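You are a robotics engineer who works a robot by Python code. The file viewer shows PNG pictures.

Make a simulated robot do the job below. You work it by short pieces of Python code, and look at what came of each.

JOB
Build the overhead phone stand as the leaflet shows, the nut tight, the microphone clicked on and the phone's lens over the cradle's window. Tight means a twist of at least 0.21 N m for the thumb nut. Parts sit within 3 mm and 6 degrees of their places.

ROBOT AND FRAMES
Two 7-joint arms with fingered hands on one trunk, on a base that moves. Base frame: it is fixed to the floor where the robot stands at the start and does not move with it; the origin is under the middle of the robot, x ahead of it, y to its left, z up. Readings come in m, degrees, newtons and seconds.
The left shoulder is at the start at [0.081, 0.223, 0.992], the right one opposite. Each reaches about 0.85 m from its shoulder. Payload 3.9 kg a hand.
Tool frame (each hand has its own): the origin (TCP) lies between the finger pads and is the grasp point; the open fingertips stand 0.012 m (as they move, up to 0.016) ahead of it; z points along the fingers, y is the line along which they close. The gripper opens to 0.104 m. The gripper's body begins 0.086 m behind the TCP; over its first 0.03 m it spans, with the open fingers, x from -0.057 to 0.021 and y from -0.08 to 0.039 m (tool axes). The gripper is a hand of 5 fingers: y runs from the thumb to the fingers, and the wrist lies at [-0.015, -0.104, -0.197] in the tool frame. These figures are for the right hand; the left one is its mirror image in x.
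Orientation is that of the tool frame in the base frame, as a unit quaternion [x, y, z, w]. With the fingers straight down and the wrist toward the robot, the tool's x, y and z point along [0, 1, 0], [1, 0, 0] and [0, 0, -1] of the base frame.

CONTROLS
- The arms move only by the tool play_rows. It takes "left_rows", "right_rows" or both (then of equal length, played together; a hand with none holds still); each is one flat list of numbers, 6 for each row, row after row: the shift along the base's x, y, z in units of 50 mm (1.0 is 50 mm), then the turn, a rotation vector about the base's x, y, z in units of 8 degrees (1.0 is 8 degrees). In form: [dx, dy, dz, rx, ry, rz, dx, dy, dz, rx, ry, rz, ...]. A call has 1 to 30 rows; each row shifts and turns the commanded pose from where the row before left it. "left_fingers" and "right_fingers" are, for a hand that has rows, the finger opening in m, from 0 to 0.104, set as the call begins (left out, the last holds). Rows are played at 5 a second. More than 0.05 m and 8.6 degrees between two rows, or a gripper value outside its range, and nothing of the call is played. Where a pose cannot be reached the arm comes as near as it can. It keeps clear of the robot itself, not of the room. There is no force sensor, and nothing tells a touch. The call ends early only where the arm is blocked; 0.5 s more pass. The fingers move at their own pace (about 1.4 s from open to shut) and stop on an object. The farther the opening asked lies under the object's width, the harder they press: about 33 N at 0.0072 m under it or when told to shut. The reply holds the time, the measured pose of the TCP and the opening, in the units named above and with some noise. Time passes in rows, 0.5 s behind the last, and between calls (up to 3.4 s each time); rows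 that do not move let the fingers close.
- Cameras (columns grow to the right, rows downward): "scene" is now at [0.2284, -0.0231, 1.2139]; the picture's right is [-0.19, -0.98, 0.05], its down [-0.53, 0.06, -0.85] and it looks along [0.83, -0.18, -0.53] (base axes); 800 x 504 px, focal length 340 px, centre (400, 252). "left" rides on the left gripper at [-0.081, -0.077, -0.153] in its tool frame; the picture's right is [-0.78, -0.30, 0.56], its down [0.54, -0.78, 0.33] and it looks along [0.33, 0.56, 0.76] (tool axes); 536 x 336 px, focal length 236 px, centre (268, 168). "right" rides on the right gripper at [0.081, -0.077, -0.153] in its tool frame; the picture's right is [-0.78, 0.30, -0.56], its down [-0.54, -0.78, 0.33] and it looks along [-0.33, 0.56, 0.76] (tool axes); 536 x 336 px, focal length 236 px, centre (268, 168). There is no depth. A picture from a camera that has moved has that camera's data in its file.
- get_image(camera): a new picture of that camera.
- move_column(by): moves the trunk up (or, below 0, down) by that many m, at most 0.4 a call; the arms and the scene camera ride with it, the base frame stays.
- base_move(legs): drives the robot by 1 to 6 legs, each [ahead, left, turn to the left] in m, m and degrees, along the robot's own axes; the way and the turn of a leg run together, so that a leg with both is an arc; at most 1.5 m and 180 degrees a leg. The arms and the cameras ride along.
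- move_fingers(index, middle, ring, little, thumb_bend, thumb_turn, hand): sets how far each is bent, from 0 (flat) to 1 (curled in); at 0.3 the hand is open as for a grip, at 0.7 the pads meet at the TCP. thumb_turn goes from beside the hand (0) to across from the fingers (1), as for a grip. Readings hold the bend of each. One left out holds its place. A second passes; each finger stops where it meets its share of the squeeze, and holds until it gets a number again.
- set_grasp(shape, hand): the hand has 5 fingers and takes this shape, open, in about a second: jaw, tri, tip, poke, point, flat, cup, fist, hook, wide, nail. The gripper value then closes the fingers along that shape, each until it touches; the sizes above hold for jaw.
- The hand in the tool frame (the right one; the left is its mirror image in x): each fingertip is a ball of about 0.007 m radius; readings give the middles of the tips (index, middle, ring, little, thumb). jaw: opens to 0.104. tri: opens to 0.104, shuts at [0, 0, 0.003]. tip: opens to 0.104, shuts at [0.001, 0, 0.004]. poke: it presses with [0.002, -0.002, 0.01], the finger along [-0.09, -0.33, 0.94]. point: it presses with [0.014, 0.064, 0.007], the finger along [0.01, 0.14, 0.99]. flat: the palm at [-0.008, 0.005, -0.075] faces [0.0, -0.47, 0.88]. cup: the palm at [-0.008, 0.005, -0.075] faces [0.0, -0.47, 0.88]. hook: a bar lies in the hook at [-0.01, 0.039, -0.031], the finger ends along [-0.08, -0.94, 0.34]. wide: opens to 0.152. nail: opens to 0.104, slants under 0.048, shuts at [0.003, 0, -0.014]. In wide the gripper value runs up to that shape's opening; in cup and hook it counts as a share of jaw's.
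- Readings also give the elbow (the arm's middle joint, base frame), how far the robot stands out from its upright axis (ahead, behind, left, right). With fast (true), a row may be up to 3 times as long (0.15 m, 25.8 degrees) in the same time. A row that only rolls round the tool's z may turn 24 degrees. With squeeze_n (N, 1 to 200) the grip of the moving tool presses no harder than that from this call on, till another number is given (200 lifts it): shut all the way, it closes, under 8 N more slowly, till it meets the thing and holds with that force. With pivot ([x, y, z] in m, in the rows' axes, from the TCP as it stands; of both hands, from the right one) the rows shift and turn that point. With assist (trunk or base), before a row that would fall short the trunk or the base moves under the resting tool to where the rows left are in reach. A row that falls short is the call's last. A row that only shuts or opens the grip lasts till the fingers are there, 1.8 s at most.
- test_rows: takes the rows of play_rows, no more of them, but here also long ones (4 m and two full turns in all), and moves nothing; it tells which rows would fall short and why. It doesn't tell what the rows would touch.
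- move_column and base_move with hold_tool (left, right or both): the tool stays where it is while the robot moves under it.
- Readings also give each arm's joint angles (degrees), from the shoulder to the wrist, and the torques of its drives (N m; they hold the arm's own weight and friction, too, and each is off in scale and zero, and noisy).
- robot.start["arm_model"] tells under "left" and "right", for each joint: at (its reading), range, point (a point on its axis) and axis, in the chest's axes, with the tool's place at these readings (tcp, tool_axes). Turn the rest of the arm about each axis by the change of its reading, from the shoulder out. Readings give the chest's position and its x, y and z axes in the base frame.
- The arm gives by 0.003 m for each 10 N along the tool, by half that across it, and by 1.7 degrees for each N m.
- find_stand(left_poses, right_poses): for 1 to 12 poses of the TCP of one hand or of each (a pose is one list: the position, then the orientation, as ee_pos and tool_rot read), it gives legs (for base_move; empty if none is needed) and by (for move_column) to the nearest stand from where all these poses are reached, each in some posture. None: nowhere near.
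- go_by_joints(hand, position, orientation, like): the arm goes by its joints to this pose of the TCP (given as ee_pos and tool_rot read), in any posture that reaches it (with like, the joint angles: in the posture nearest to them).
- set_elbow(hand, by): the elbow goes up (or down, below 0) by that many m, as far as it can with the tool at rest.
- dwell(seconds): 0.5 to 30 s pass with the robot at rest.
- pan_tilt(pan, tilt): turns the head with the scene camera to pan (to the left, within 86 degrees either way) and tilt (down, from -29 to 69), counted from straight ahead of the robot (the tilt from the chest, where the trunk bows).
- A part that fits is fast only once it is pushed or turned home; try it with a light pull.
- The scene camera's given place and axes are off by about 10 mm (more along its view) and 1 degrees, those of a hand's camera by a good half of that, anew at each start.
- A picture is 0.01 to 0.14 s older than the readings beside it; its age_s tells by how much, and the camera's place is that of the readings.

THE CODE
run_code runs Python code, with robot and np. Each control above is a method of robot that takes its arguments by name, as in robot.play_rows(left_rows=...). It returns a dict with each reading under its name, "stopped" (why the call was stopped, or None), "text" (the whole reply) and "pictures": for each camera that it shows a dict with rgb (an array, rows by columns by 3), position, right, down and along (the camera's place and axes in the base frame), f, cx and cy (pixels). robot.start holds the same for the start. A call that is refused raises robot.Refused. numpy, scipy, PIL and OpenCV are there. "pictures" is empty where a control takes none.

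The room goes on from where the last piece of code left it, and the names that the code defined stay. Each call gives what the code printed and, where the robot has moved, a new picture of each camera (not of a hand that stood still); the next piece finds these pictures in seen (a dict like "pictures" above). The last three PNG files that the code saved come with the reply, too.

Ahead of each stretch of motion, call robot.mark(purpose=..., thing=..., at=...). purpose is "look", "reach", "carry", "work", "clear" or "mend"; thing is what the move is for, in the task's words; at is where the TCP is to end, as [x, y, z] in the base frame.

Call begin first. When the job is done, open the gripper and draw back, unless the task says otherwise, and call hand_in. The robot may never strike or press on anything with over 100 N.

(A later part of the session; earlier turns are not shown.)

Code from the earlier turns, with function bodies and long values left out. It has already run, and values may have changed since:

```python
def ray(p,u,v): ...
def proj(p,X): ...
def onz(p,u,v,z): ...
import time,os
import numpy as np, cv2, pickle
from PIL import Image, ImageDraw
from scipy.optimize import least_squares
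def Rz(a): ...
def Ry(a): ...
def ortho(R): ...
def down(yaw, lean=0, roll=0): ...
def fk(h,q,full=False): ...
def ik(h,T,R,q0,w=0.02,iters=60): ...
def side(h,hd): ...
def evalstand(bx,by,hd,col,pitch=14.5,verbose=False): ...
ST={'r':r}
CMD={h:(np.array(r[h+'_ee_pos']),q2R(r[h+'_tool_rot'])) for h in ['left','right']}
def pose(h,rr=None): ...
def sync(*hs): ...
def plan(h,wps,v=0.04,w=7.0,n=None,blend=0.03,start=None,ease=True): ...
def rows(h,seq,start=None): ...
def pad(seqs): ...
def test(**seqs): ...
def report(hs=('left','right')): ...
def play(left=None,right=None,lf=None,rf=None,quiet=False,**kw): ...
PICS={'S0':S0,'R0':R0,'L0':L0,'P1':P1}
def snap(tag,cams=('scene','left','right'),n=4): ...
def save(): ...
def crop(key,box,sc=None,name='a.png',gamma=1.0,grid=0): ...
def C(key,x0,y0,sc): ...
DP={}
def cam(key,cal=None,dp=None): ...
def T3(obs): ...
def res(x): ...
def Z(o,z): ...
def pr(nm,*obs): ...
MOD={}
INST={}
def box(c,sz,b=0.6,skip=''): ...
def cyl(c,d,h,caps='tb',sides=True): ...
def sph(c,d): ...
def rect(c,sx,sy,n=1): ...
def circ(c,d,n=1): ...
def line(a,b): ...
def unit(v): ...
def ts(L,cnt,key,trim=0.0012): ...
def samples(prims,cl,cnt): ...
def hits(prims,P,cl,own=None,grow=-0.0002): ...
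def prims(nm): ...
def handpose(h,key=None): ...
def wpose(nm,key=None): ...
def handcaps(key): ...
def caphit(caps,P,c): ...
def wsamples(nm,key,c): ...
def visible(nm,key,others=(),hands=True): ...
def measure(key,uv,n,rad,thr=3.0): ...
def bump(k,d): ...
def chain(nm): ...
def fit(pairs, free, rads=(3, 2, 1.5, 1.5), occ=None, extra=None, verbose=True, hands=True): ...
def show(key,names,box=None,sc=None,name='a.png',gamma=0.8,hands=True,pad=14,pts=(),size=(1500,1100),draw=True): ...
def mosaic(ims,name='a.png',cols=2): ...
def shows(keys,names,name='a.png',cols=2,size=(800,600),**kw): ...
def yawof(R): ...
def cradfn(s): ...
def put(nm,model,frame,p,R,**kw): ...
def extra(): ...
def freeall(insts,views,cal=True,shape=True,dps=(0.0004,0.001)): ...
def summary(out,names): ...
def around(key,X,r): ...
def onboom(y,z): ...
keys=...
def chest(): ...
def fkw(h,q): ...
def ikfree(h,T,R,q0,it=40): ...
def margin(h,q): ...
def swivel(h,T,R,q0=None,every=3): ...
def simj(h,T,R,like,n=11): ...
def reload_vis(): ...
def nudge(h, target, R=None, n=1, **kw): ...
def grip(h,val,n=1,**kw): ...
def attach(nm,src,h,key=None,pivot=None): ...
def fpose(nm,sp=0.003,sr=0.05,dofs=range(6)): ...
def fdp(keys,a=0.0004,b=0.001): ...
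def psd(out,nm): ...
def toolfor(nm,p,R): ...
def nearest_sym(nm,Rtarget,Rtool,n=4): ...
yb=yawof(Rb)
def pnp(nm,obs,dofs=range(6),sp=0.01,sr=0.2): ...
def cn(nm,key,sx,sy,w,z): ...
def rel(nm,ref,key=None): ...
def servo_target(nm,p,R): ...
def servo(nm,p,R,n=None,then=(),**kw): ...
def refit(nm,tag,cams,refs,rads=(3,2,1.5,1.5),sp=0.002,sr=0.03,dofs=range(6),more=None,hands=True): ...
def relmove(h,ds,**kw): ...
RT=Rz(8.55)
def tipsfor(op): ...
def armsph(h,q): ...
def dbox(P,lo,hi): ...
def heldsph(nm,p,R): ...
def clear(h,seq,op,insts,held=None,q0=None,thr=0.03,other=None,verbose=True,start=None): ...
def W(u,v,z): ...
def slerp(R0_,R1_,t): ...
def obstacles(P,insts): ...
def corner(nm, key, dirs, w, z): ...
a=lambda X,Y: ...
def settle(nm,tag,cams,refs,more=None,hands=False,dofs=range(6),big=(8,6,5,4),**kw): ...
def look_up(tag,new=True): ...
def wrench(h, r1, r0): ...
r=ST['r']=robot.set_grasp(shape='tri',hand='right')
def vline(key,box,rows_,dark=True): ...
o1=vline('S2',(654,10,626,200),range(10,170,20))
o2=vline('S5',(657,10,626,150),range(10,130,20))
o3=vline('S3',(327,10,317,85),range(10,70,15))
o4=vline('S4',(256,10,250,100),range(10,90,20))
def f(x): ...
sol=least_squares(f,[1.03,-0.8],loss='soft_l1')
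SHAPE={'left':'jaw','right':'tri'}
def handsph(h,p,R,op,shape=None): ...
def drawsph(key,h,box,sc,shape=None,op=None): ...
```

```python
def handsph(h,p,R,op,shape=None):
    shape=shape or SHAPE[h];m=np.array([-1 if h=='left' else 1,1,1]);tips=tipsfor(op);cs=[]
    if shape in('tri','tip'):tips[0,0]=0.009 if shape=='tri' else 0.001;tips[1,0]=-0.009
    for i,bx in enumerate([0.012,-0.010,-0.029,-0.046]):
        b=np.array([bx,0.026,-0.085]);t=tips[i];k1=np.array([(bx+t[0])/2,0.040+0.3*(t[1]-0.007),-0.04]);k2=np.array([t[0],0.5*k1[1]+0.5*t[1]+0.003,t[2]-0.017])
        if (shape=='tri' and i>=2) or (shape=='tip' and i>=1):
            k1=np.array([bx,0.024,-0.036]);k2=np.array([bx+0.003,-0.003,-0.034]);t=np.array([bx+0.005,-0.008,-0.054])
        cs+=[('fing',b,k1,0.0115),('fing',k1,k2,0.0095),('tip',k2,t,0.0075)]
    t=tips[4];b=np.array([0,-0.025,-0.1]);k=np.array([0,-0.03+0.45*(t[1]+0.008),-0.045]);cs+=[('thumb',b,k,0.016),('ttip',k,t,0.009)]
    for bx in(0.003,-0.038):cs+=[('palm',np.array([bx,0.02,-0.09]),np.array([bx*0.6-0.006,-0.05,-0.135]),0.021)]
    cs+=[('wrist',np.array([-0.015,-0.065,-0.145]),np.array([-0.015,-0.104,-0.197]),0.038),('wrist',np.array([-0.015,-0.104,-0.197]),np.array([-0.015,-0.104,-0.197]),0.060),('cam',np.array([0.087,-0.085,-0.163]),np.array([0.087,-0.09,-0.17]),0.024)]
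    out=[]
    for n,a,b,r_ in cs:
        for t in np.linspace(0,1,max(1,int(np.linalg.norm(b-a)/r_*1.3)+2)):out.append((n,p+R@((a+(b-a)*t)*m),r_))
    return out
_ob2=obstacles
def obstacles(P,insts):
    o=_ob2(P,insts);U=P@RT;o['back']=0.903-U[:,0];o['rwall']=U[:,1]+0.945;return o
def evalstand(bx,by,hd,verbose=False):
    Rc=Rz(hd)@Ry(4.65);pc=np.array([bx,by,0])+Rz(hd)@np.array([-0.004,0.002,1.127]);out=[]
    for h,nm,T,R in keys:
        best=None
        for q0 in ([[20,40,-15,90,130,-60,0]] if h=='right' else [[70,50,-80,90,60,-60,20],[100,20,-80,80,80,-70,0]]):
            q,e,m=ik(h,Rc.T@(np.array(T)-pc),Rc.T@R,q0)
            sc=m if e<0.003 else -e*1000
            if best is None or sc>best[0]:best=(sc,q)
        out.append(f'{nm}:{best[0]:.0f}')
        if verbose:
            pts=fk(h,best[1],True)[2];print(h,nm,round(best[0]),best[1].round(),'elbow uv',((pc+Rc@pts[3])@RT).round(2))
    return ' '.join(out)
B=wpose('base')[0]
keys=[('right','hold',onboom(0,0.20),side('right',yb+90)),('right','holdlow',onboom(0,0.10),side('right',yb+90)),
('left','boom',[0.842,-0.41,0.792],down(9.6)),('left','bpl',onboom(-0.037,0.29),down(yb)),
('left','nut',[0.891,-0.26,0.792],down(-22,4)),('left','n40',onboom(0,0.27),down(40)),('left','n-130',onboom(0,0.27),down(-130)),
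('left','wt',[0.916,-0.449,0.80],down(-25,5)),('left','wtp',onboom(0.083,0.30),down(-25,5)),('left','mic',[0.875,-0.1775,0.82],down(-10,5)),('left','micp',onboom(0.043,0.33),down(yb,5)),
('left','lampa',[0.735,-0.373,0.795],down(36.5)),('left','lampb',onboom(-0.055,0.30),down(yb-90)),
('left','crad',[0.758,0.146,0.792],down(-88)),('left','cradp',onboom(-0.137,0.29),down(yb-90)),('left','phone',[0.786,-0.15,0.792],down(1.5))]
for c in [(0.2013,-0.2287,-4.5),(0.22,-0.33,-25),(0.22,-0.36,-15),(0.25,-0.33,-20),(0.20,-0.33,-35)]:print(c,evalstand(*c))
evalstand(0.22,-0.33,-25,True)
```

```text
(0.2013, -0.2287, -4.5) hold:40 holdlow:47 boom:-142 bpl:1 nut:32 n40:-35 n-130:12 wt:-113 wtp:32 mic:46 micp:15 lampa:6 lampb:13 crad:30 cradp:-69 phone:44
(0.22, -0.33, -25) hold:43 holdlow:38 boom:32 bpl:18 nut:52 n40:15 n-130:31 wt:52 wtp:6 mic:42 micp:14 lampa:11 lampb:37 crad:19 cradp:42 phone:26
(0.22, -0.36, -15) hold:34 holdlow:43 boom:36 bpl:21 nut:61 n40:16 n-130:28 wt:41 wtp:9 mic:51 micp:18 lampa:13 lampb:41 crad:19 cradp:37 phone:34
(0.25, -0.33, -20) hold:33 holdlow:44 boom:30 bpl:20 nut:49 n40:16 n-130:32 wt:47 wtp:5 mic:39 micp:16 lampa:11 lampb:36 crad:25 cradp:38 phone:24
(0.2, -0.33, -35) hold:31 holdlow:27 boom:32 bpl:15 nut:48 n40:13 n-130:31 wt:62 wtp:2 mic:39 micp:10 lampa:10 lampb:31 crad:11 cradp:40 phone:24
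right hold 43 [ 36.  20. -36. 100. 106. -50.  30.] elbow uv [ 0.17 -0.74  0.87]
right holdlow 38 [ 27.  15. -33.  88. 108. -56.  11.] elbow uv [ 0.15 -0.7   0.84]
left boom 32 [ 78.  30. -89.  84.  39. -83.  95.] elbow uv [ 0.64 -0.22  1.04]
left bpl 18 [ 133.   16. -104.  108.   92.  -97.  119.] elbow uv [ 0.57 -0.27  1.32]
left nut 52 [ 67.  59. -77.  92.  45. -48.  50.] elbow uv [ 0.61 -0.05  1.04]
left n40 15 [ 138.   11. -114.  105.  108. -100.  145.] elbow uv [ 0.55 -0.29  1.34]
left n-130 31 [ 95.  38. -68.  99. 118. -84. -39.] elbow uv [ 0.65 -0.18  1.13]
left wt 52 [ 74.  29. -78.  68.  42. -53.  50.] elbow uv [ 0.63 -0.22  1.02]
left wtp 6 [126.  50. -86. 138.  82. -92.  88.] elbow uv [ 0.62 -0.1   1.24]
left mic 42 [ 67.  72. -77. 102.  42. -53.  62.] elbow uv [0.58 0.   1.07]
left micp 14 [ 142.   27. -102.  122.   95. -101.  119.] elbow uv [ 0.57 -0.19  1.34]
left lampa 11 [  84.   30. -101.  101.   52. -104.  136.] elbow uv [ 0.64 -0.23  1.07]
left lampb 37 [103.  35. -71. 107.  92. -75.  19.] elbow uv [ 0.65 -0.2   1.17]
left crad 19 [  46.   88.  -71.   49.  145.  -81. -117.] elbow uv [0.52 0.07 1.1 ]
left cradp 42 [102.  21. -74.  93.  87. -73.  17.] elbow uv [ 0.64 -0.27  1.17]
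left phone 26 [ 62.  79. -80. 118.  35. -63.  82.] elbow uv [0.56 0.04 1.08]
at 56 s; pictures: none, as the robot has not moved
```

```python
p,R=wpose('upH','S27');p0,R0_=wpose('base');put('upS','up','base',R0_.T@(p-p0),R0_.T@R@Rz(-90));rel('upS','base')
ONT=['base','lpS','upS','boom','nut','wt','mic','lamp','phone','crad2']
pl,Rl=CMD['left'];print(pl@RT)
s1=plan('left',[(pl-Rl[:,2]*0.065,Rl)],v=0.03)
midL=(W(0.66,-0.33,0.88),down(-12))
s2=plan('left',[(W(0.60,-0.39,0.96),slerp(Rl,midL[1],0.35)),midL],start=s1[-1])
sall=plan('left',[(pl-Rl[:,2]*0.065,Rl),(W(0.60,-0.39,0.96),slerp(Rl,midL[1],0.35)),midL],blend=0.02)
q=clear('left',sall,0.04,ONT);t=test(left=sall)
import copy
def simbase(goal,qs,n=8):
    r=ST['r'];keep=(r['chest position'],r['chest axes']);b0=np.array(r['robot x, y, heading']);qs=dict(qs)
    try:
        for t in np.linspace(0,1,n)[1:]:
            b=b0+(np.array(goal)-b0)*t;Rc=Rz(b[2])@Ry(4.65);r['chest position']=list(np.array([b[0],b[1],0])+Rz(b[2])@np.array([-0.004,0.002,1.127]));r['chest axes']=Rc.T.tolist()
            for h,(T,R,q) in qs.items():
                q=ikfree(h,T,R,q)[0];qs[h]=(T,R,q);print(f'{t:.2f}',h,q.round(),margin(h,q).min().round(),(fkw(h,q)[2][3]@RT).round(2),end=' | ')
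            print()
    finally:r['chest position'],r['chest axes']=keep
    return qs
qs=simbase((0.22,-0.36,-15),{'left':(*midL,q),'right':(*CMD['right'],ST['r']['right_joint angles'])},5)
```

```text
upS in base mm [ -0.54   0.15 128.71] tilt x,y deg [-0.32  0.26] yaw -0.12
[ 0.552  -0.5157  0.9867]
left 17 rows; joint margin (np.float64(16.0), np.int64(4), 5) end q [ 81.  29. -83. 110.  44. -83.  74.] elb [0.55 0.11 1.06] 
   {'upS/tip': '7@0', 'upS/ttip': '12@0', 'lpS/tip': '22@0', 'upS/fing': '26@0'}
17 rows: every row is in reach
left fingertips at the last pose, as now bent (base frame): [[0.728, -0.241, 0.876], [0.731, -0.224, 0.876], [0.735, -0.208, 0.88], [0.74, -0.193, 0.892], [0.675, -0.223, 0.877]]
0.25 left [ 81.  37. -83. 116.  44. -83.  74.] 28.0 [0.56 0.02 1.06] | 0.25 right [ 23.  45. -19.  84. 139. -59.  -3.] 25.0 [ 0.17 -0.75  0.91] | 
0.50 left [ 80.  47. -82. 122.  45. -81.  73.] 22.0 [0.56 0.02 1.07] | 0.50 right [ 26.  41. -23.  87. 136. -55.  -1.] 28.0 [ 0.16 -0.78  0.9 ] | 
0.75 left [ 79.  57. -82. 127.  45. -79.  73.] 17.0 [0.55 0.02 1.07] | 0.75 right [ 28.  38. -28.  89. 132. -51.   2.] 32.0 [ 0.16 -0.8   0.89] | 
1.00 left [ 78.  68. -81. 131.  46. -75.  71.] 13.0 [0.53 0.02 1.08] | 1.00 right [ 30.  34. -33.  91. 128. -48.   4.] 36.0 [ 0.16 -0.82  0.88] |
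at 56 s; pictures: scene
```

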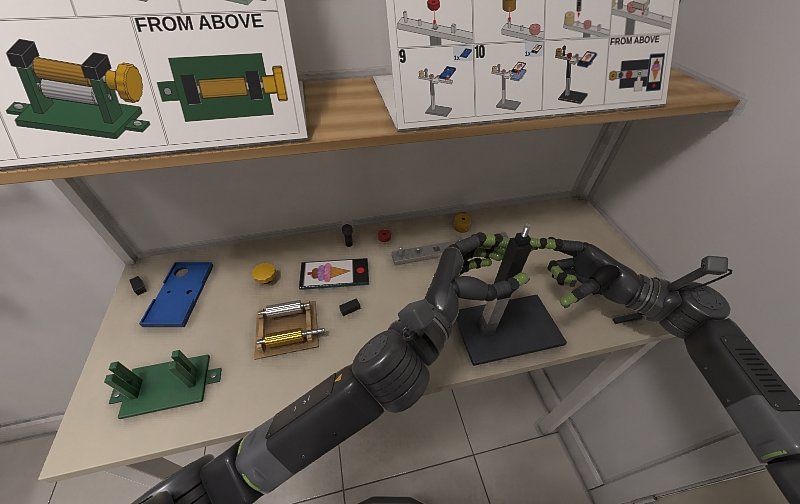

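```python
midL=(W(0.68,-0.34,0.865),down(-10))
sall=plan('left',[(pl-Rl[:,2]*0.065,Rl),(W(0.60,-0.385,0.955),slerp(Rl,midL[1],0.35)),midL],blend=0.02)
q=clear('left',sall,0.04,ONT);t=test(left=sall);assert 'every row' in t['text']
robot.mark(purpose="reach", thing="boom", at=[0.842,-0.41,0.793])
play(left=sall)
ST['r']=robot.set_grasp(shape='tri',hand='left');SHAPE['left']='tri'
snap(29)
bx,by,hd=ST['r']['robot x, y, heading'];d=Rz(-hd)@np.array([0.22-bx,-0.36-by,0]);dh=-15-hd
# a leg with a turn is an arc: take half the turn off the way
d=Rz(-dh/2)@d;print(d,dh)
ST['r']=robot.base_move(legs=[[float(d[0]),float(d[1]),float(dh)]],hold_tool='both');report();print(ST['r']['robot x, y, heading'],ST['r']['stands out'],ST['r']['chest axes'])
snap(30);save()
```

```text
left 17 rows; joint margin (np.float64(16.0), np.int64(4), 6) end q [ 80.  27. -84. 104.  42. -81.  73.] elb [0.56 0.09 1.05] 
   {'upS/tip': '7@0', 'upS/ttip': '12@0', 'lpS/tip': '22@0', 'upS/fing': '26@0'}
17 rows: every row is in reach
left fingertips at the last pose, as now bent (base frame): [[0.749, -0.246, 0.861], [0.752, -0.23, 0.861], [0.755, -0.214, 0.865], [0.76, -0.198, 0.877], [0.696, -0.231, 0.862]]
t 60.8 stopped None chest [0.1975, -0.2282, 1.1275]
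left [ 0.7233 -0.235   0.865 ] err mm [0.3 0.1 0. ] deg [-0.09 -0.07  0.18] open 0.0385 bend [0.55, 0.55, 0.55, 0.55, 0.55, 1.0] 
   q [79.3, 26.6, -82.7, 104.4, 41.4, -82.1, 73.1] elb [0.5586, 0.0951, 1.0467] tq [15.82, 0.88, 6.06, 2.56, -0.7, 0.38, 0.12]
[ 0.0405 -0.1262  0.    ] -10.5
t 67.6 stopped None chest [0.2149, -0.3553, 1.1292]
left [ 0.7252 -0.2355  0.8662] err mm [ 2.2 -0.4  1.2] deg [-0.24  0.1  -0.3 ] open 0.0972 bend [0.31, 0.3, 0.95, 0.96, 0.34, 0.97] 
   q [73.6, 65.3, -79.1, 126.4, 43.4, -74.4, 71.4] elb [0.5325, 0.0874, 1.0736] tq [11.22, 3.39, 5.72, 2.4, -0.63, 0.3, 0.09]
right [ 0.6574 -0.5188  0.9193] err mm [-0.4  1.2 -0. ] deg [ 0.14  0.05 -0.3 ] open 0.1031 bend [0.31, 0.3, 0.95, 0.96, 0.3, 0.97] 
   q [30.6, 32.7, -33.5, 90.7, 127.6, -47.6, 4.0] elb [0.2812, -0.7771, 0.8841] tq [12.09, 4.09, 4.75, 5.62, 0.8, 0.11, -0.21]
[0.2231, -0.3592, -15.7] [0.55, 0.396, 0.582, 0.469] [[0.9597, -0.2697, -0.0794], [0.2705, 0.9627, -0.0009], [0.0767, -0.0206, 0.9968]]
at 70 s; pictures: scene, left
```

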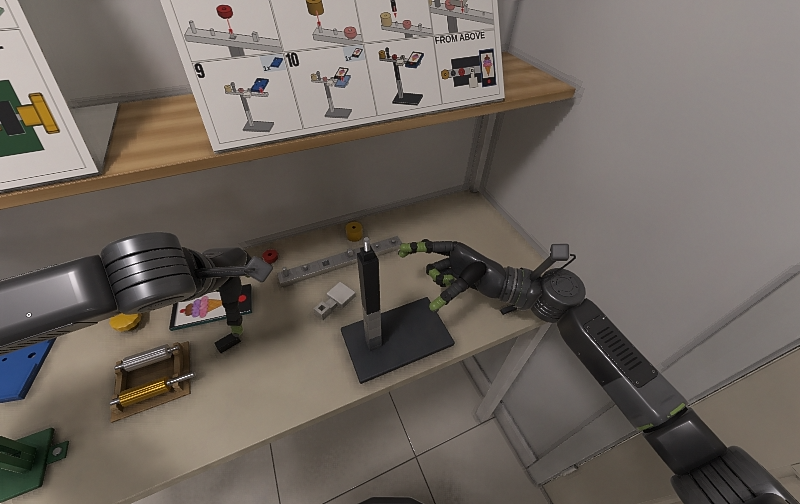

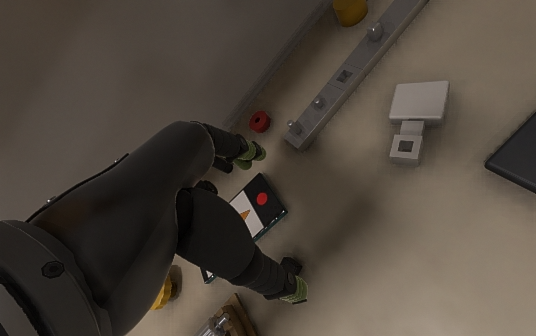

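```python
vis=open('vis.py').read()
i0=vis.index('def handcaps');i1=vis.index('def wsamples')
vis=vis[:i0]+'''def handcaps(key):
    p=PICS[key]
    if 'sph' not in p:
        st=p['st'];S=[]
        for h in('left','right'):
            P,R=handpose(h,key)
            S+=[(x[1],x[2]*(0.85 if x[0] in('wrist','cam') else 1.0)+0.001) for x in handsph(h,P,R,max(st[h+'_opening'],0.0),st[h+'_shape']) if not(x[0]=='cam' and p['cam']==h) and not(x[0]=='wrist' and x[2]>0.05 and p['cam']==h)]
            if p['cam']!=h:
                w=P+R@np.array([0.015*(1 if h=='left' else -1),-0.104,-0.197]);S+=[(w+(np.array(st[h+'_elbow'])-w)*t,0.042) for t in np.linspace(0,1,12)]
        p['sph']=(np.array([x[0] for x in S]),np.array([x[1] for x in S]))
    return p['sph']
def caphit(caps,P,c):
    D=c-P;L=np.linalg.norm(D,axis=1);D=D/L[:,None];O=caps[0][None]-P[:,None];u=(O*D[:,None]).sum(2)
    return ((u>-0.003)&(u<L[:,None])&((O*O).sum(2)-u*u<caps[1][None]**2)).any(1)
'''+vis[i1:]
open('vis.py','w').write(vis);reload_vis()
INST['lpS']['p']=np.array([0,0,0.0122]);INST['lpS']['R']=np.eye(3);put('upS','up','lpS',[0,0,0.115],np.eye(3))
VA=['S0','R0','L0','R2','L2','R4','L4','S5','S6','S7','R7','R8','R9'];VB=['S28','L28','R28','S29','L29','S30','L30','R30']
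stat=['base','boom','wt','lamp','phone','front','green','nut']
pairs=[(n,k) for n in stat+['lp','up','crad'] for k in VA]+[(n,'L15') for n in stat+['up','crad']]+[(n,k) for n in stat+['lpS','upS','crad2'] for k in VB]+[(n,'L17') for n in('green','phone','up2','crad2')]
MOD['up']['sp']['d']=8.
f=freeall(stat+['lp','up','crad','crad2','up2'],VA+VB+['L15','L17'])
for k in list(f):
    if k[0]=='sp' and ((k[1]=='boom' and k[2] in('dw','dm','da','db','hp')) or (k[1]=='crad' and k[2]=='t')):del f[k]
f.update(fpose('lpS',0.0003,0.005));f[('pose','lpS',2)]=0.002;f.update(fpose('upS',0.0003,0.005));f[('pose','upS',2)]=0.002
t0=time.time();out=fit(pairs,f,rads=(2.5,1.5,1.5),extra=extra,verbose=False);summary(out,stat+['lp','up','crad2']);rel('lpS','base');rel('upS','lpS')
for k in VA+VB+['L15','L17']:print(k,(DP[k][:3]*1e3).round(2),np.degrees(DP[k][3:]).round(3))
show('L30',stat,(230,0,536,260),5,'a.png',0.6);show('S30',stat+['lpS','upS'],(250,215,470,390),7,'b.png');print(time.time()-t0)
```

```text
scene [ -1.8706  -9.4883 -16.575 ] [-0.5692  0.7167 -1.086 ] sd [np.float64(0.38), np.float64(0.41), np.float64(0.39), np.float64(0.59), np.float64(0.58), np.float64(0.48)]
left [-1.1326  1.3829 -3.2353] [0.1932 0.1504 0.2788] sd [np.float64(0.32), np.float64(0.29), np.float64(0.34), np.float64(0.58), np.float64(0.68), np.float64(0.56)]
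right [ 0.1551  0.4515 -4.9784] [-0.323  -0.3227  0.2907] sd [np.float64(0.32), np.float64(0.33), np.float64(0.32), np.float64(0.54), np.float64(0.59), np.float64(0.55)]
zt 0.7807011802210846 (np.float64(2.190820167305498e-05), np.float64(0.0002556088540777029))
base [ 0.6264 -0.4322  0.7807] 8.51 {'W': 109.6, 'L': 179.9, 'H': 11.9, 'cx': 0.6, 'cy': -45.4, 's': 13.9, 'sh': 40.5}
boom [ 0.8355 -0.3739  0.7807] 9.63 {'W': 30.8, 'y0': 100.2, 'y1': -175.1, 'H': 13.4, 's': 14.3, 'yw': 82.7, 'dw': 7.0, 'hw': 20.4, 'ym': 42.3, 'dm': 7.0, 'hm': 7.3, 'yl': -54.7, 'sl': 10.5, 'hl': 17.1, 'ya': -117.9, 'da': 5.0, 'yb': -154.7, 'db': 8.0, 'hp': 5.0}
wt [ 0.9157 -0.449   0.7807] 0.0 {'d': 36.9, 'h': 28.2, 'dh': 7.3}
lamp [ 0.7201 -0.3528  0.7807] 126.62 {'a': 22.0, 'ah': 19.7, 's': 10.6, 'nw': 17.7, 'nh': 11.5, 'x0': 30.6, 'x1': 69.2, 'W': 42.3, 'H': 14.6}
phone [ 0.7861 -0.1496  0.7807] 91.48 {'L': 140.6, 'W': 64.4, 'H': 9.7, 'px': 11.5, 'pl': 99.3, 'pw': 61.9, 'dx': -54.5, 'dd': 15.3}
front [ 0.5157 -0.2011  0.7807] 8.5 {}
green [0.5705 0.111  0.7807] 8.46 {'W': 79.3, 'L': 119.2, 'H': 6.7}
nut [ 0.8909 -0.2597  0.7807] 0.0 {'d': 29.2, 'h': 13.6, 'dh': 7.8}
lp [ 0.5995 -0.2681  0.7918] 10.35 {'w': 22.2, 'L': 114.7, 's': 14.8, 'sh': 39.8}
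up [0.7759 0.0586 0.7916] 8.52 {'w': 21.8, 'L': 115.0, 's': 14.1, 'sh': 12.8, 'd': 7.1, 'dh': 18.5}
crad2 [0.7568 0.1466 0.7807] 2.05 {'L': 150.3, 'W': 77.2, 'H': 12.0, 'F': 7.5, 't': 3.5, 'g': 41.9, 'ya': 19.6, 'yb': -20.2, 'da': 6.1, 'db': 10.1, 'wx': 51.1, 'wy': 17.4, 'wd': 25.3}
lpS in base mm [-0.05 -0.03 13.92] tilt x,y deg [-0.04 -0.02] yaw 0.06
upS in lpS mm [  0.12   0.1  114.5 ] tilt x,y deg [-0.11  0.08] yaw -0.0
S0 [ 0.03 -0.05  0.17] [-0.002 -0.015  0.01 ]
R0 [-0.75 -0.01  0.19] [-0.063 -0.06   0.001]
L0 [ 0.36 -0.12 -0.01] [-0.003  0.026 -0.021]
R2 [-0.4  -0.59 -0.04] [-0.058 -0.093  0.012]
L2 [-0.11 -0.24 -0.11] [-0.011 -0.034  0.043]
R4 [-0.04  0.17  0.33] [ 0.017 -0.    -0.042]
L4 [ 0.2   0.45 -0.32] [-0.043  0.025 -0.012]
S5 [ 0.02 -0.13 -0.09] [ 0.008  0.011 -0.014]
S6 [-0.12  0.1   0.11] [-0.002  0.001 -0.007]
S7 [ 0.02 -0.01 -0.02] [-0.006 -0.001 -0.004]
R7 [ 0.86  0.25 -0.09] [ 0.013  0.079 -0.005]
R8 [ 0.43 -0.06 -0.35] [0.057 0.028 0.099]
R9 [-0.22  0.43 -0.39] [-0.016 -0.043 -0.092]
S28 [-0.01  0.05  0.01] [-0.005  0.004 -0.002]
L28 [-0.39  0.09  0.59] [-0.029  0.012  0.008]
R28 [ 0.11  0.04 -0.19] [-0.008  0.072 -0.008]
S29 [ 0.    0.07 -0.01] [0.    0.004 0.006]
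L29 [-0.23 -0.24 -0.19] [ 0.032 -0.006  0.013]
S30 [ 0.13  0.   -0.12] [-0.002  0.011 -0.001]
L30 [ 0.39 -0.24  0.08] [0.03  0.059 0.053]
R30 [ 0.02 -0.22  0.5 ] [0.054 0.014 0.037]
L15 [ 0.17 -0.61  0.01] [ 0.06  -0.055 -0.065]
L17 [-0.41  0.93 -0.07] [-0.033 -0.026 -0.017]
56.54302906990051
at 70 s; pictures: a.png, b.png
```

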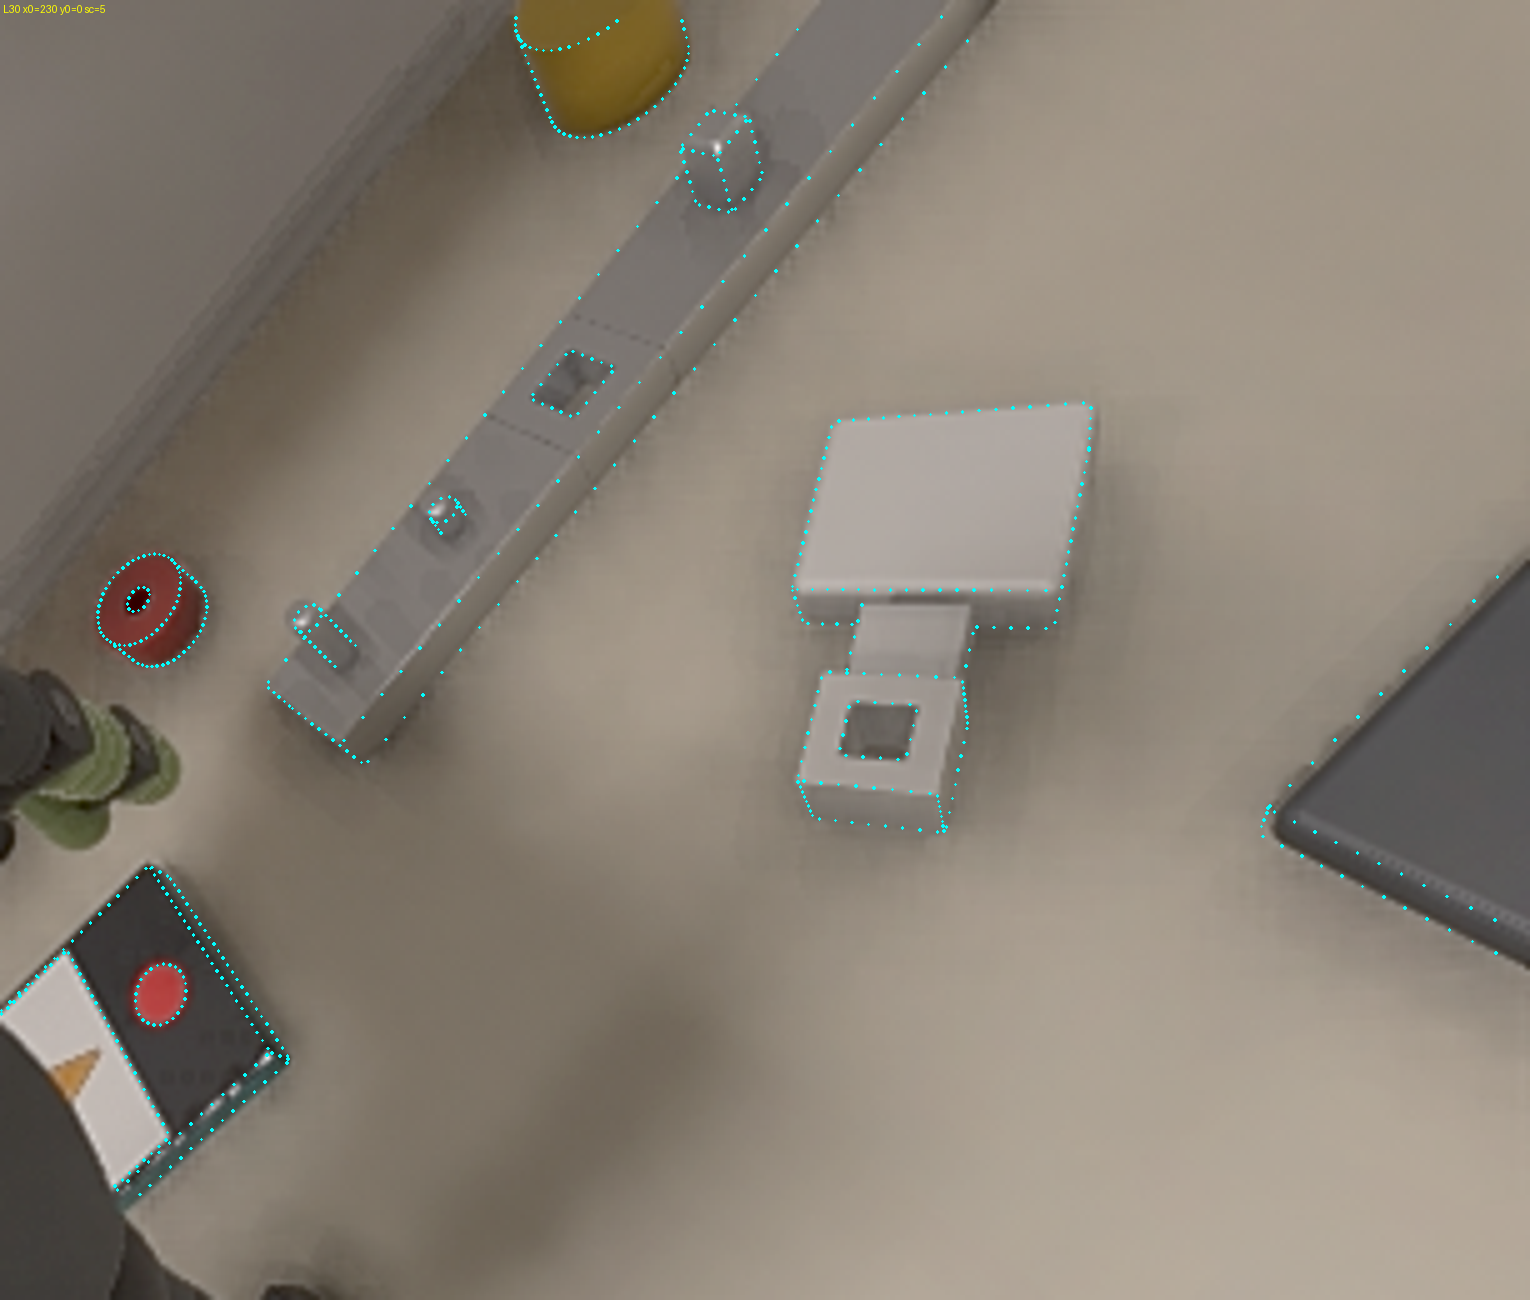

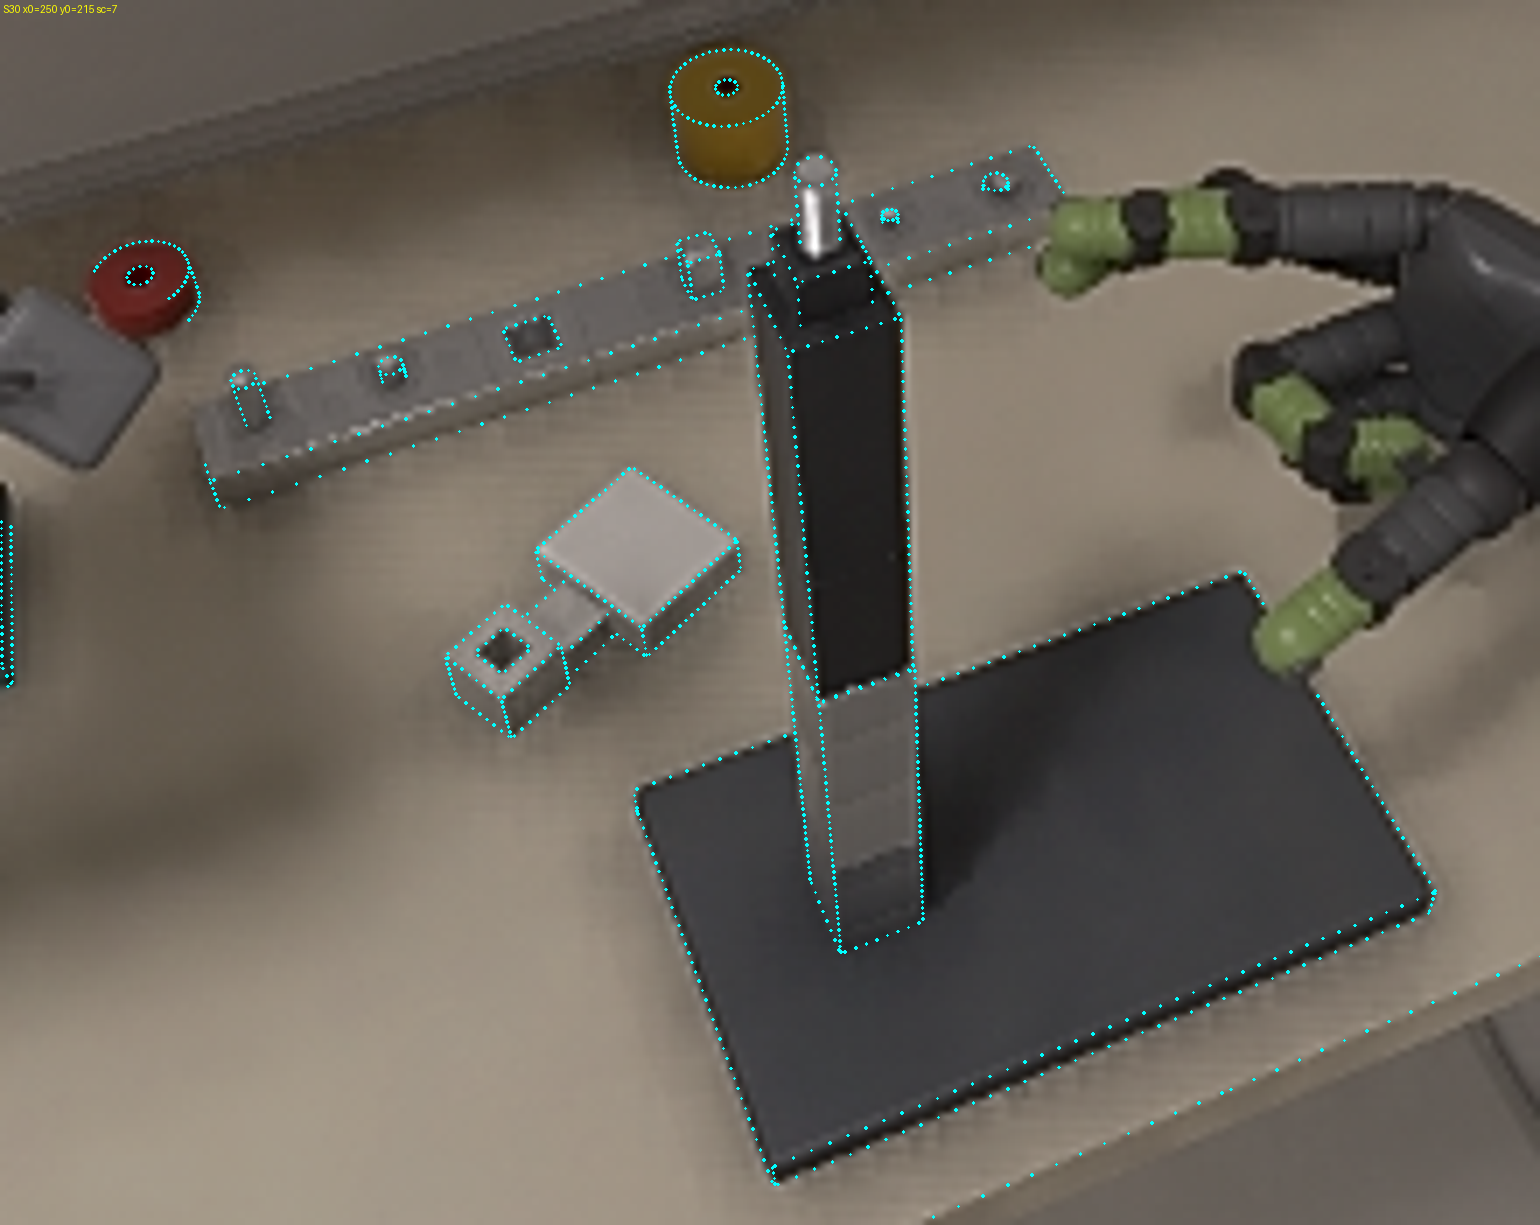

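```python
MOD['boom']['sp'].update(W=30.4,H=13.7,dw=6.5,hw=23.,hm=10.)
sync('left','right')
p,R=wpose('boom');bg=p+R@[0,-0.0375,0];bg[2]=0.7932;bR=down(yawof(R));print(bg@RT)
sl=plan('left',[(W(0.762,-0.39,0.835),down(2)),(bg+[0,0,0.034]+W(0,0.015,0),bR),(bg+[0,0,0.004],bR)],v=0.035,blend=0.02)
q=clear('left',sl,[0.09,0.07]+[0.046]*30,ONT);t=test(left=sl)
put('boomH','boom','left',bR.T@(p-bg),bR.T@R)
pu,Ru=wpose('upS');sh=pu+Ru[:,2]*0.115;T3_=toolfor('boomH',sh+[0,0,0.038],wpose('base')[1]);print(T3_[0]@RT)
def boomway(g,gR,T):
    return plan('left',[(g+[0,0,0.036],gR),(W(0.755,-0.39,0.835),gR),(W(0.66,-0.35,0.865),gR),(W(0.615,-0.35,0.97),T[1]),(W(0.585,-0.38,1.095),T[1]),(T[0]+W(0,0.03,0.015),T[1]),T],v=0.04,blend=0.025,start=(g,gR))
so=boomway(bg,bR,T3_)
q2=clear('left',so,0.03,[n for n in ONT if n!='boom'],held='boomH',q0=q)
```

```text
[ 0.7713 -0.5314  0.7932]
left 9 rows; joint margin (np.float64(22.0), np.int64(4), 0) end q [ 74.  21. -82.  78.  34. -82.  85.] elb [ 0.62 -0.13  1.02] 
   {'table/ttip': '6@8', 'table/tip': '6@8', 'boom/ttip': '7@8', 'boom/tip': '7@8', 'shelf/wrist': '17@3', 'wt/fing': '20@8', 'table/fing': '21@8', 'boom/fing': '21@8', 'wt/tip': '22@8', 'shelf/fore': '26@3', 'lamp/ttip': '28@7', 'other/cam': '29@8'}
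9 rows: every row is in reach
left fingertips at the last pose, as now bent (base frame): [[0.898, -0.411, 0.793], [0.897, -0.393, 0.792], [0.829, -0.389, 0.851], [0.826, -0.378, 0.857], [0.782, -0.422, 0.795]]
[ 0.5548 -0.5579  1.0746]
left 19 rows; joint margin (np.float64(-12.0), np.int64(6), 15) end q [ 103.   10.  -71.  106.   67. -124.  108.] elb [ 0.63 -0.2   1.18] 
   {'upS/held': '7@18', 'shelf/wrist': '19@1', 'tray/held': '21@5', 'table/held': '21@0', 'table/ttip': '21@0', 'table/tip': '22@0', 'upS/tip': '25@17', 'upS/ttip': '26@16', 'wt/fing': '28@0', 'shelf/fore': '29@1', 'phone/held': '29@2', 'wt/tip': '30@0'}
at 72 s; pictures: scene
```

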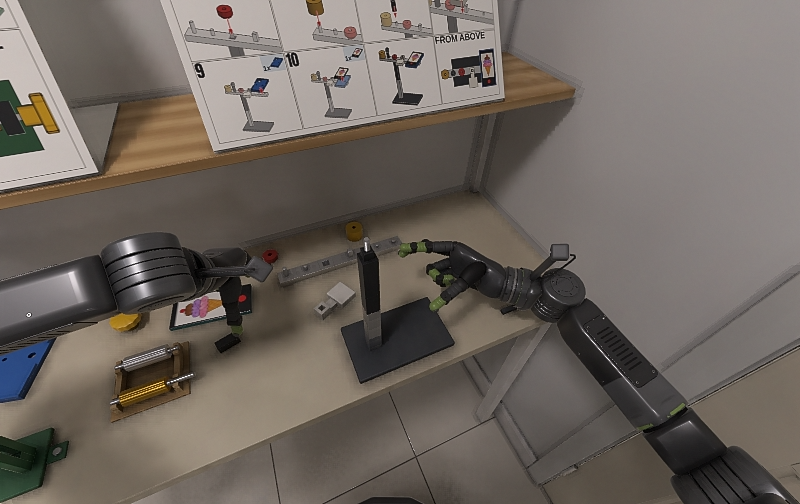

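```python
robot.mark(purpose="reach", thing="boom", at=[float(x) for x in bg])
r=play(left=sl,lf=0.046);print(r['left_fingertips'])
snap(31,('left','scene'))
out=fit([(n,k) for n in('boom','wt') for k in('L31','S31')]+[('base','S31'),('upS','S31')],{**fdp(['L31','S31'],0.001,0.002)},rads=(3,2,1.5));print(DP['L31']*1e3)
p,R=wpose('boom');pm,Rm=pose('left');print('boom grasp point in tool',Rm.T@(p+R@[0,-0.0375,0.007]-pm)*1e3,Rm.T@R[:,1])
show('L31',['boom','wt'],(150,60,480,300),4,'a.png',0.6)
```

```text
t 74.6 stopped None chest [0.2157, -0.3569, 1.1294]
left [ 0.8403 -0.4112  0.7953] err mm [-1.4 -0.4 -1.9] deg [0.   0.   0.02] open 0.045 bend [0.52, 0.52, 0.95, 0.96, 0.53, 1.0] 
   q [73.7, 21.6, -81.7, 78.8, 33.9, -82.4, 85.4] elb [0.6198, -0.1355, 1.0172] tq [17.67, 1.38, 5.35, 3.09, -0.74, 0.2, 0.13]
[[-0.0091, 0.03, 0.0044], [0.0089, 0.0296, 0.004], [0.0253, -0.0071, -0.0544], [0.0369, -0.0084, -0.062], [-0.0004, -0.0311, 0.0031]]
boom@L31:109/0.19 boom@S31:73/0.24 wt@L31:80/0.40 base@S31:150/0.13 upS@S31:110/0.21
[-0.0693 -1.0712  0.4964 -0.5831  0.1048 -0.8123]
boom grasp point in tool [0.1107 1.4854 7.5988] [1.     0.0004 0.    ]
at 75 s; pictures: scene, left, a.png
```

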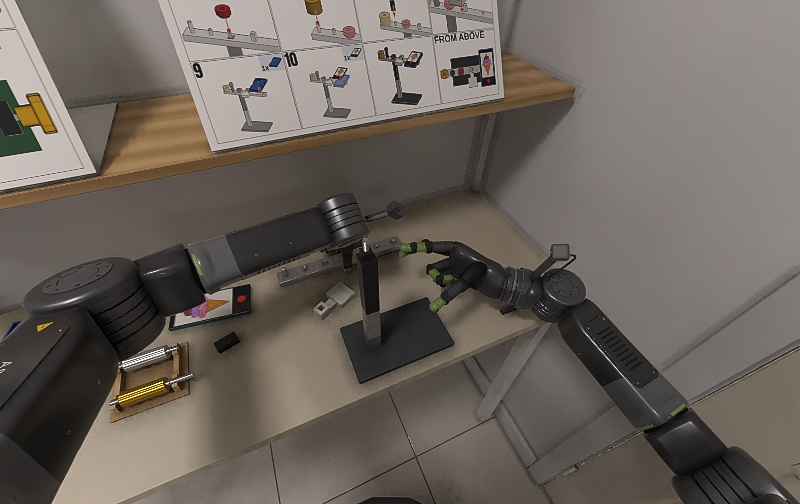

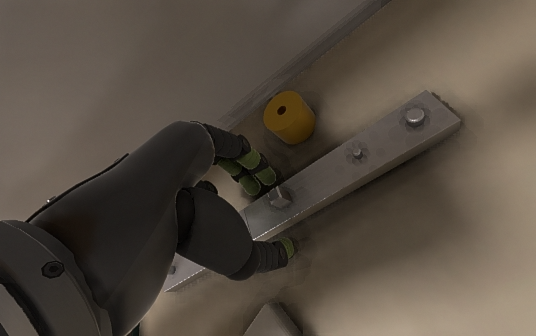

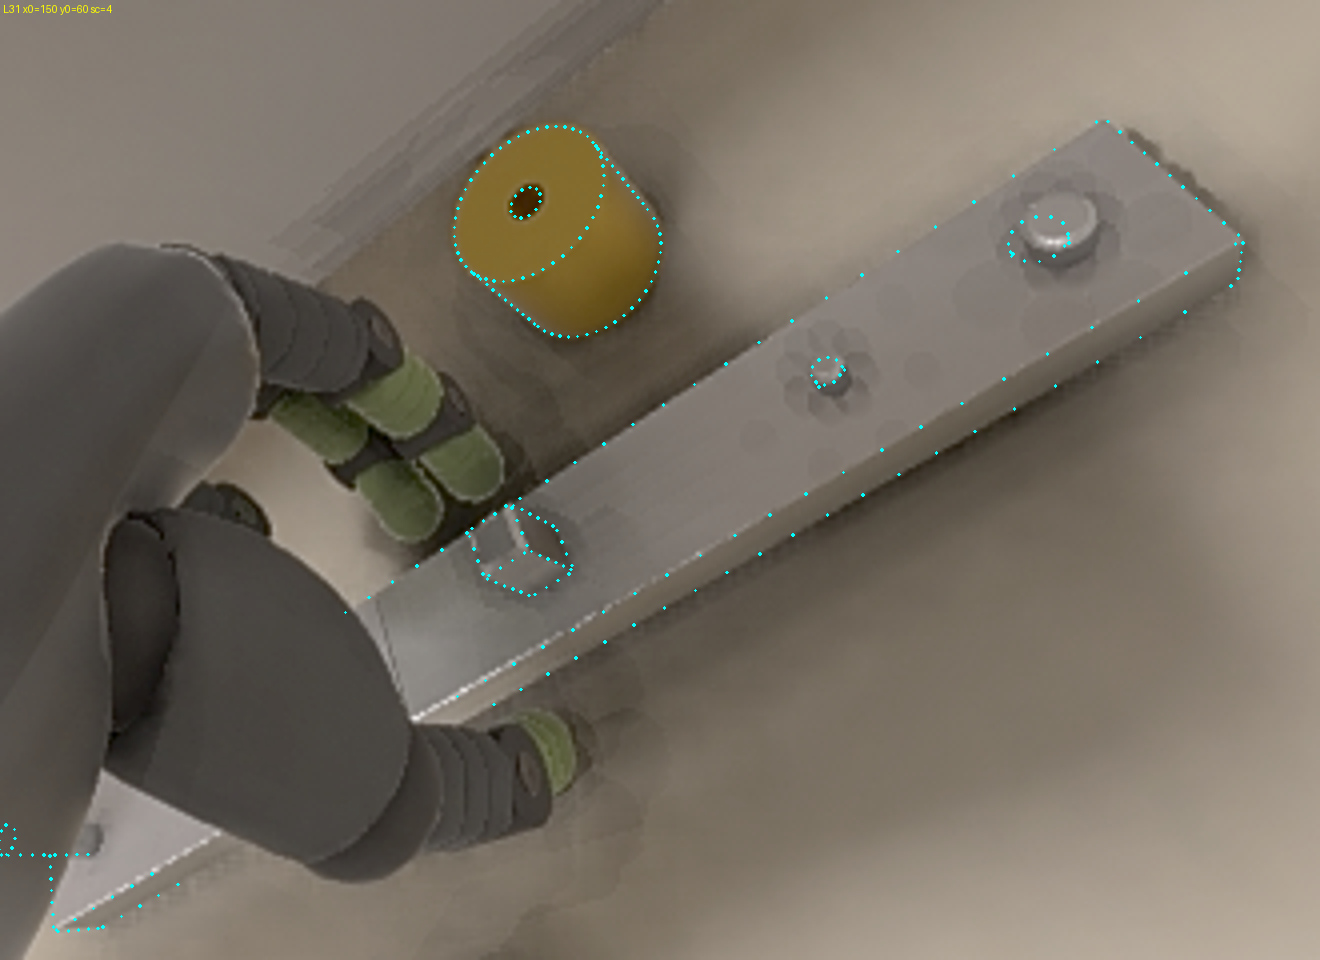

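```python
MOD['boom']['sp'].update(ya=-117.6,yb=-157.6,db=9.5,da=5.5)
out=fit([('boom','L31')],{('sp','boom',k):0.001 for k in('ya','yb','da','db','hp','yl','sl','hl')},rads=(2,1.5,1.5));print(MOD['boom']['sp'])
nudge('left',bg+[0,0,-0.0003])
r=grip('left',0.0225);print(r['left_fingertips'])
snap(32,('left','scene'));attach('boomH','boom','left','L32')
settle('boomH',32,'LS',['wt','base'],hands=True,big=(4,));print(INST['boomH']['p'],INST['boomH']['R'])
show('L32',['boomH','wt'],(150,60,480,300),4,'a.png',0.6)
```

```text
boom@L31:114/0.18
{'W': 30.4, 'y0': np.float64(100.18792076652754), 'y1': np.float64(-175.09592516273722), 'H': 13.7, 's': np.float64(14.324622935756233), 'yw': np.float64(82.71897542670445), 'dw': 6.5, 'hw': 23.0, 'ym': np.float64(42.297591978761595), 'dm': 7.0, 'hm': 10.0, 'yl': np.float64(-54.796585462364554), 'sl': np.float64(10.512070579657115), 'hl': np.float64(17.23806637305498), 'ya': np.float64(-117.46594735094628), 'da': np.float64(5.370561840440494), 'yb': np.float64(-158.014763269658), 'db': np.float64(9.82074416132467), 'hp': np.float64(5.864091681609205)}
t 75.3 stopped None chest [0.2157, -0.3568, 1.1294]
left [ 0.8425 -0.4119  0.7917] err mm [-0.7 -1.4 -3.1] deg [0.   0.   0.02] open 0.045 bend [0.52, 0.52, 0.95, 0.96, 0.53, 1.0] 
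   q [73.5, 21.4, -81.7, 78.2, 33.7, -81.8, 85.3] elb [0.6213, -0.134, 1.0166] tq [17.69, 0.5, 5.37, 3.48, -0.67, 0.06, 0.14]
t 76.6 stopped None chest [0.2157, -0.3568, 1.1294]
left [ 0.8424 -0.4118  0.7917] err mm [-0.8 -1.3 -3.1] deg [0.   0.   0.02] open 0.0263 bend [0.6, 0.6, 1.0, 1.0, 0.59, 1.0] 
   q [73.4, 21.4, -81.7, 78.2, 33.6, -81.9, 85.4] elb [0.6213, -0.134, 1.0166] tq [18.5, 0.69, 5.52, 3.16, -0.66, 0.08, 0.08]
[[-0.0086, 0.021, 0.0027], [0.0094, 0.0214, 0.0037], [0.0256, -0.0063, -0.0631], [0.0353, -0.0072, -0.0684], [-0.0013, -0.018, 0.0019]]
boomH@L32:106/0.15 wt@L32:80/0.33 boomH@S32:74/0.20 base@S32:149/0.12
boomH d [ 0.42  0.09  0.04 -0.12  0.05 -0.05] sd [0.17 0.3  0.38 0.54 0.17 0.1 ]
total change mm [-0.4   2.68  0.47] deg [-0.02 -0.16 -0.05]
[0.0381 0.0022 0.0116] [[ 0.0004  1.      0.0028]
 [ 1.     -0.0004 -0.0003]
 [-0.0003  0.0028 -1.    ]]
at 77 s; pictures: scene, left, a.png
```

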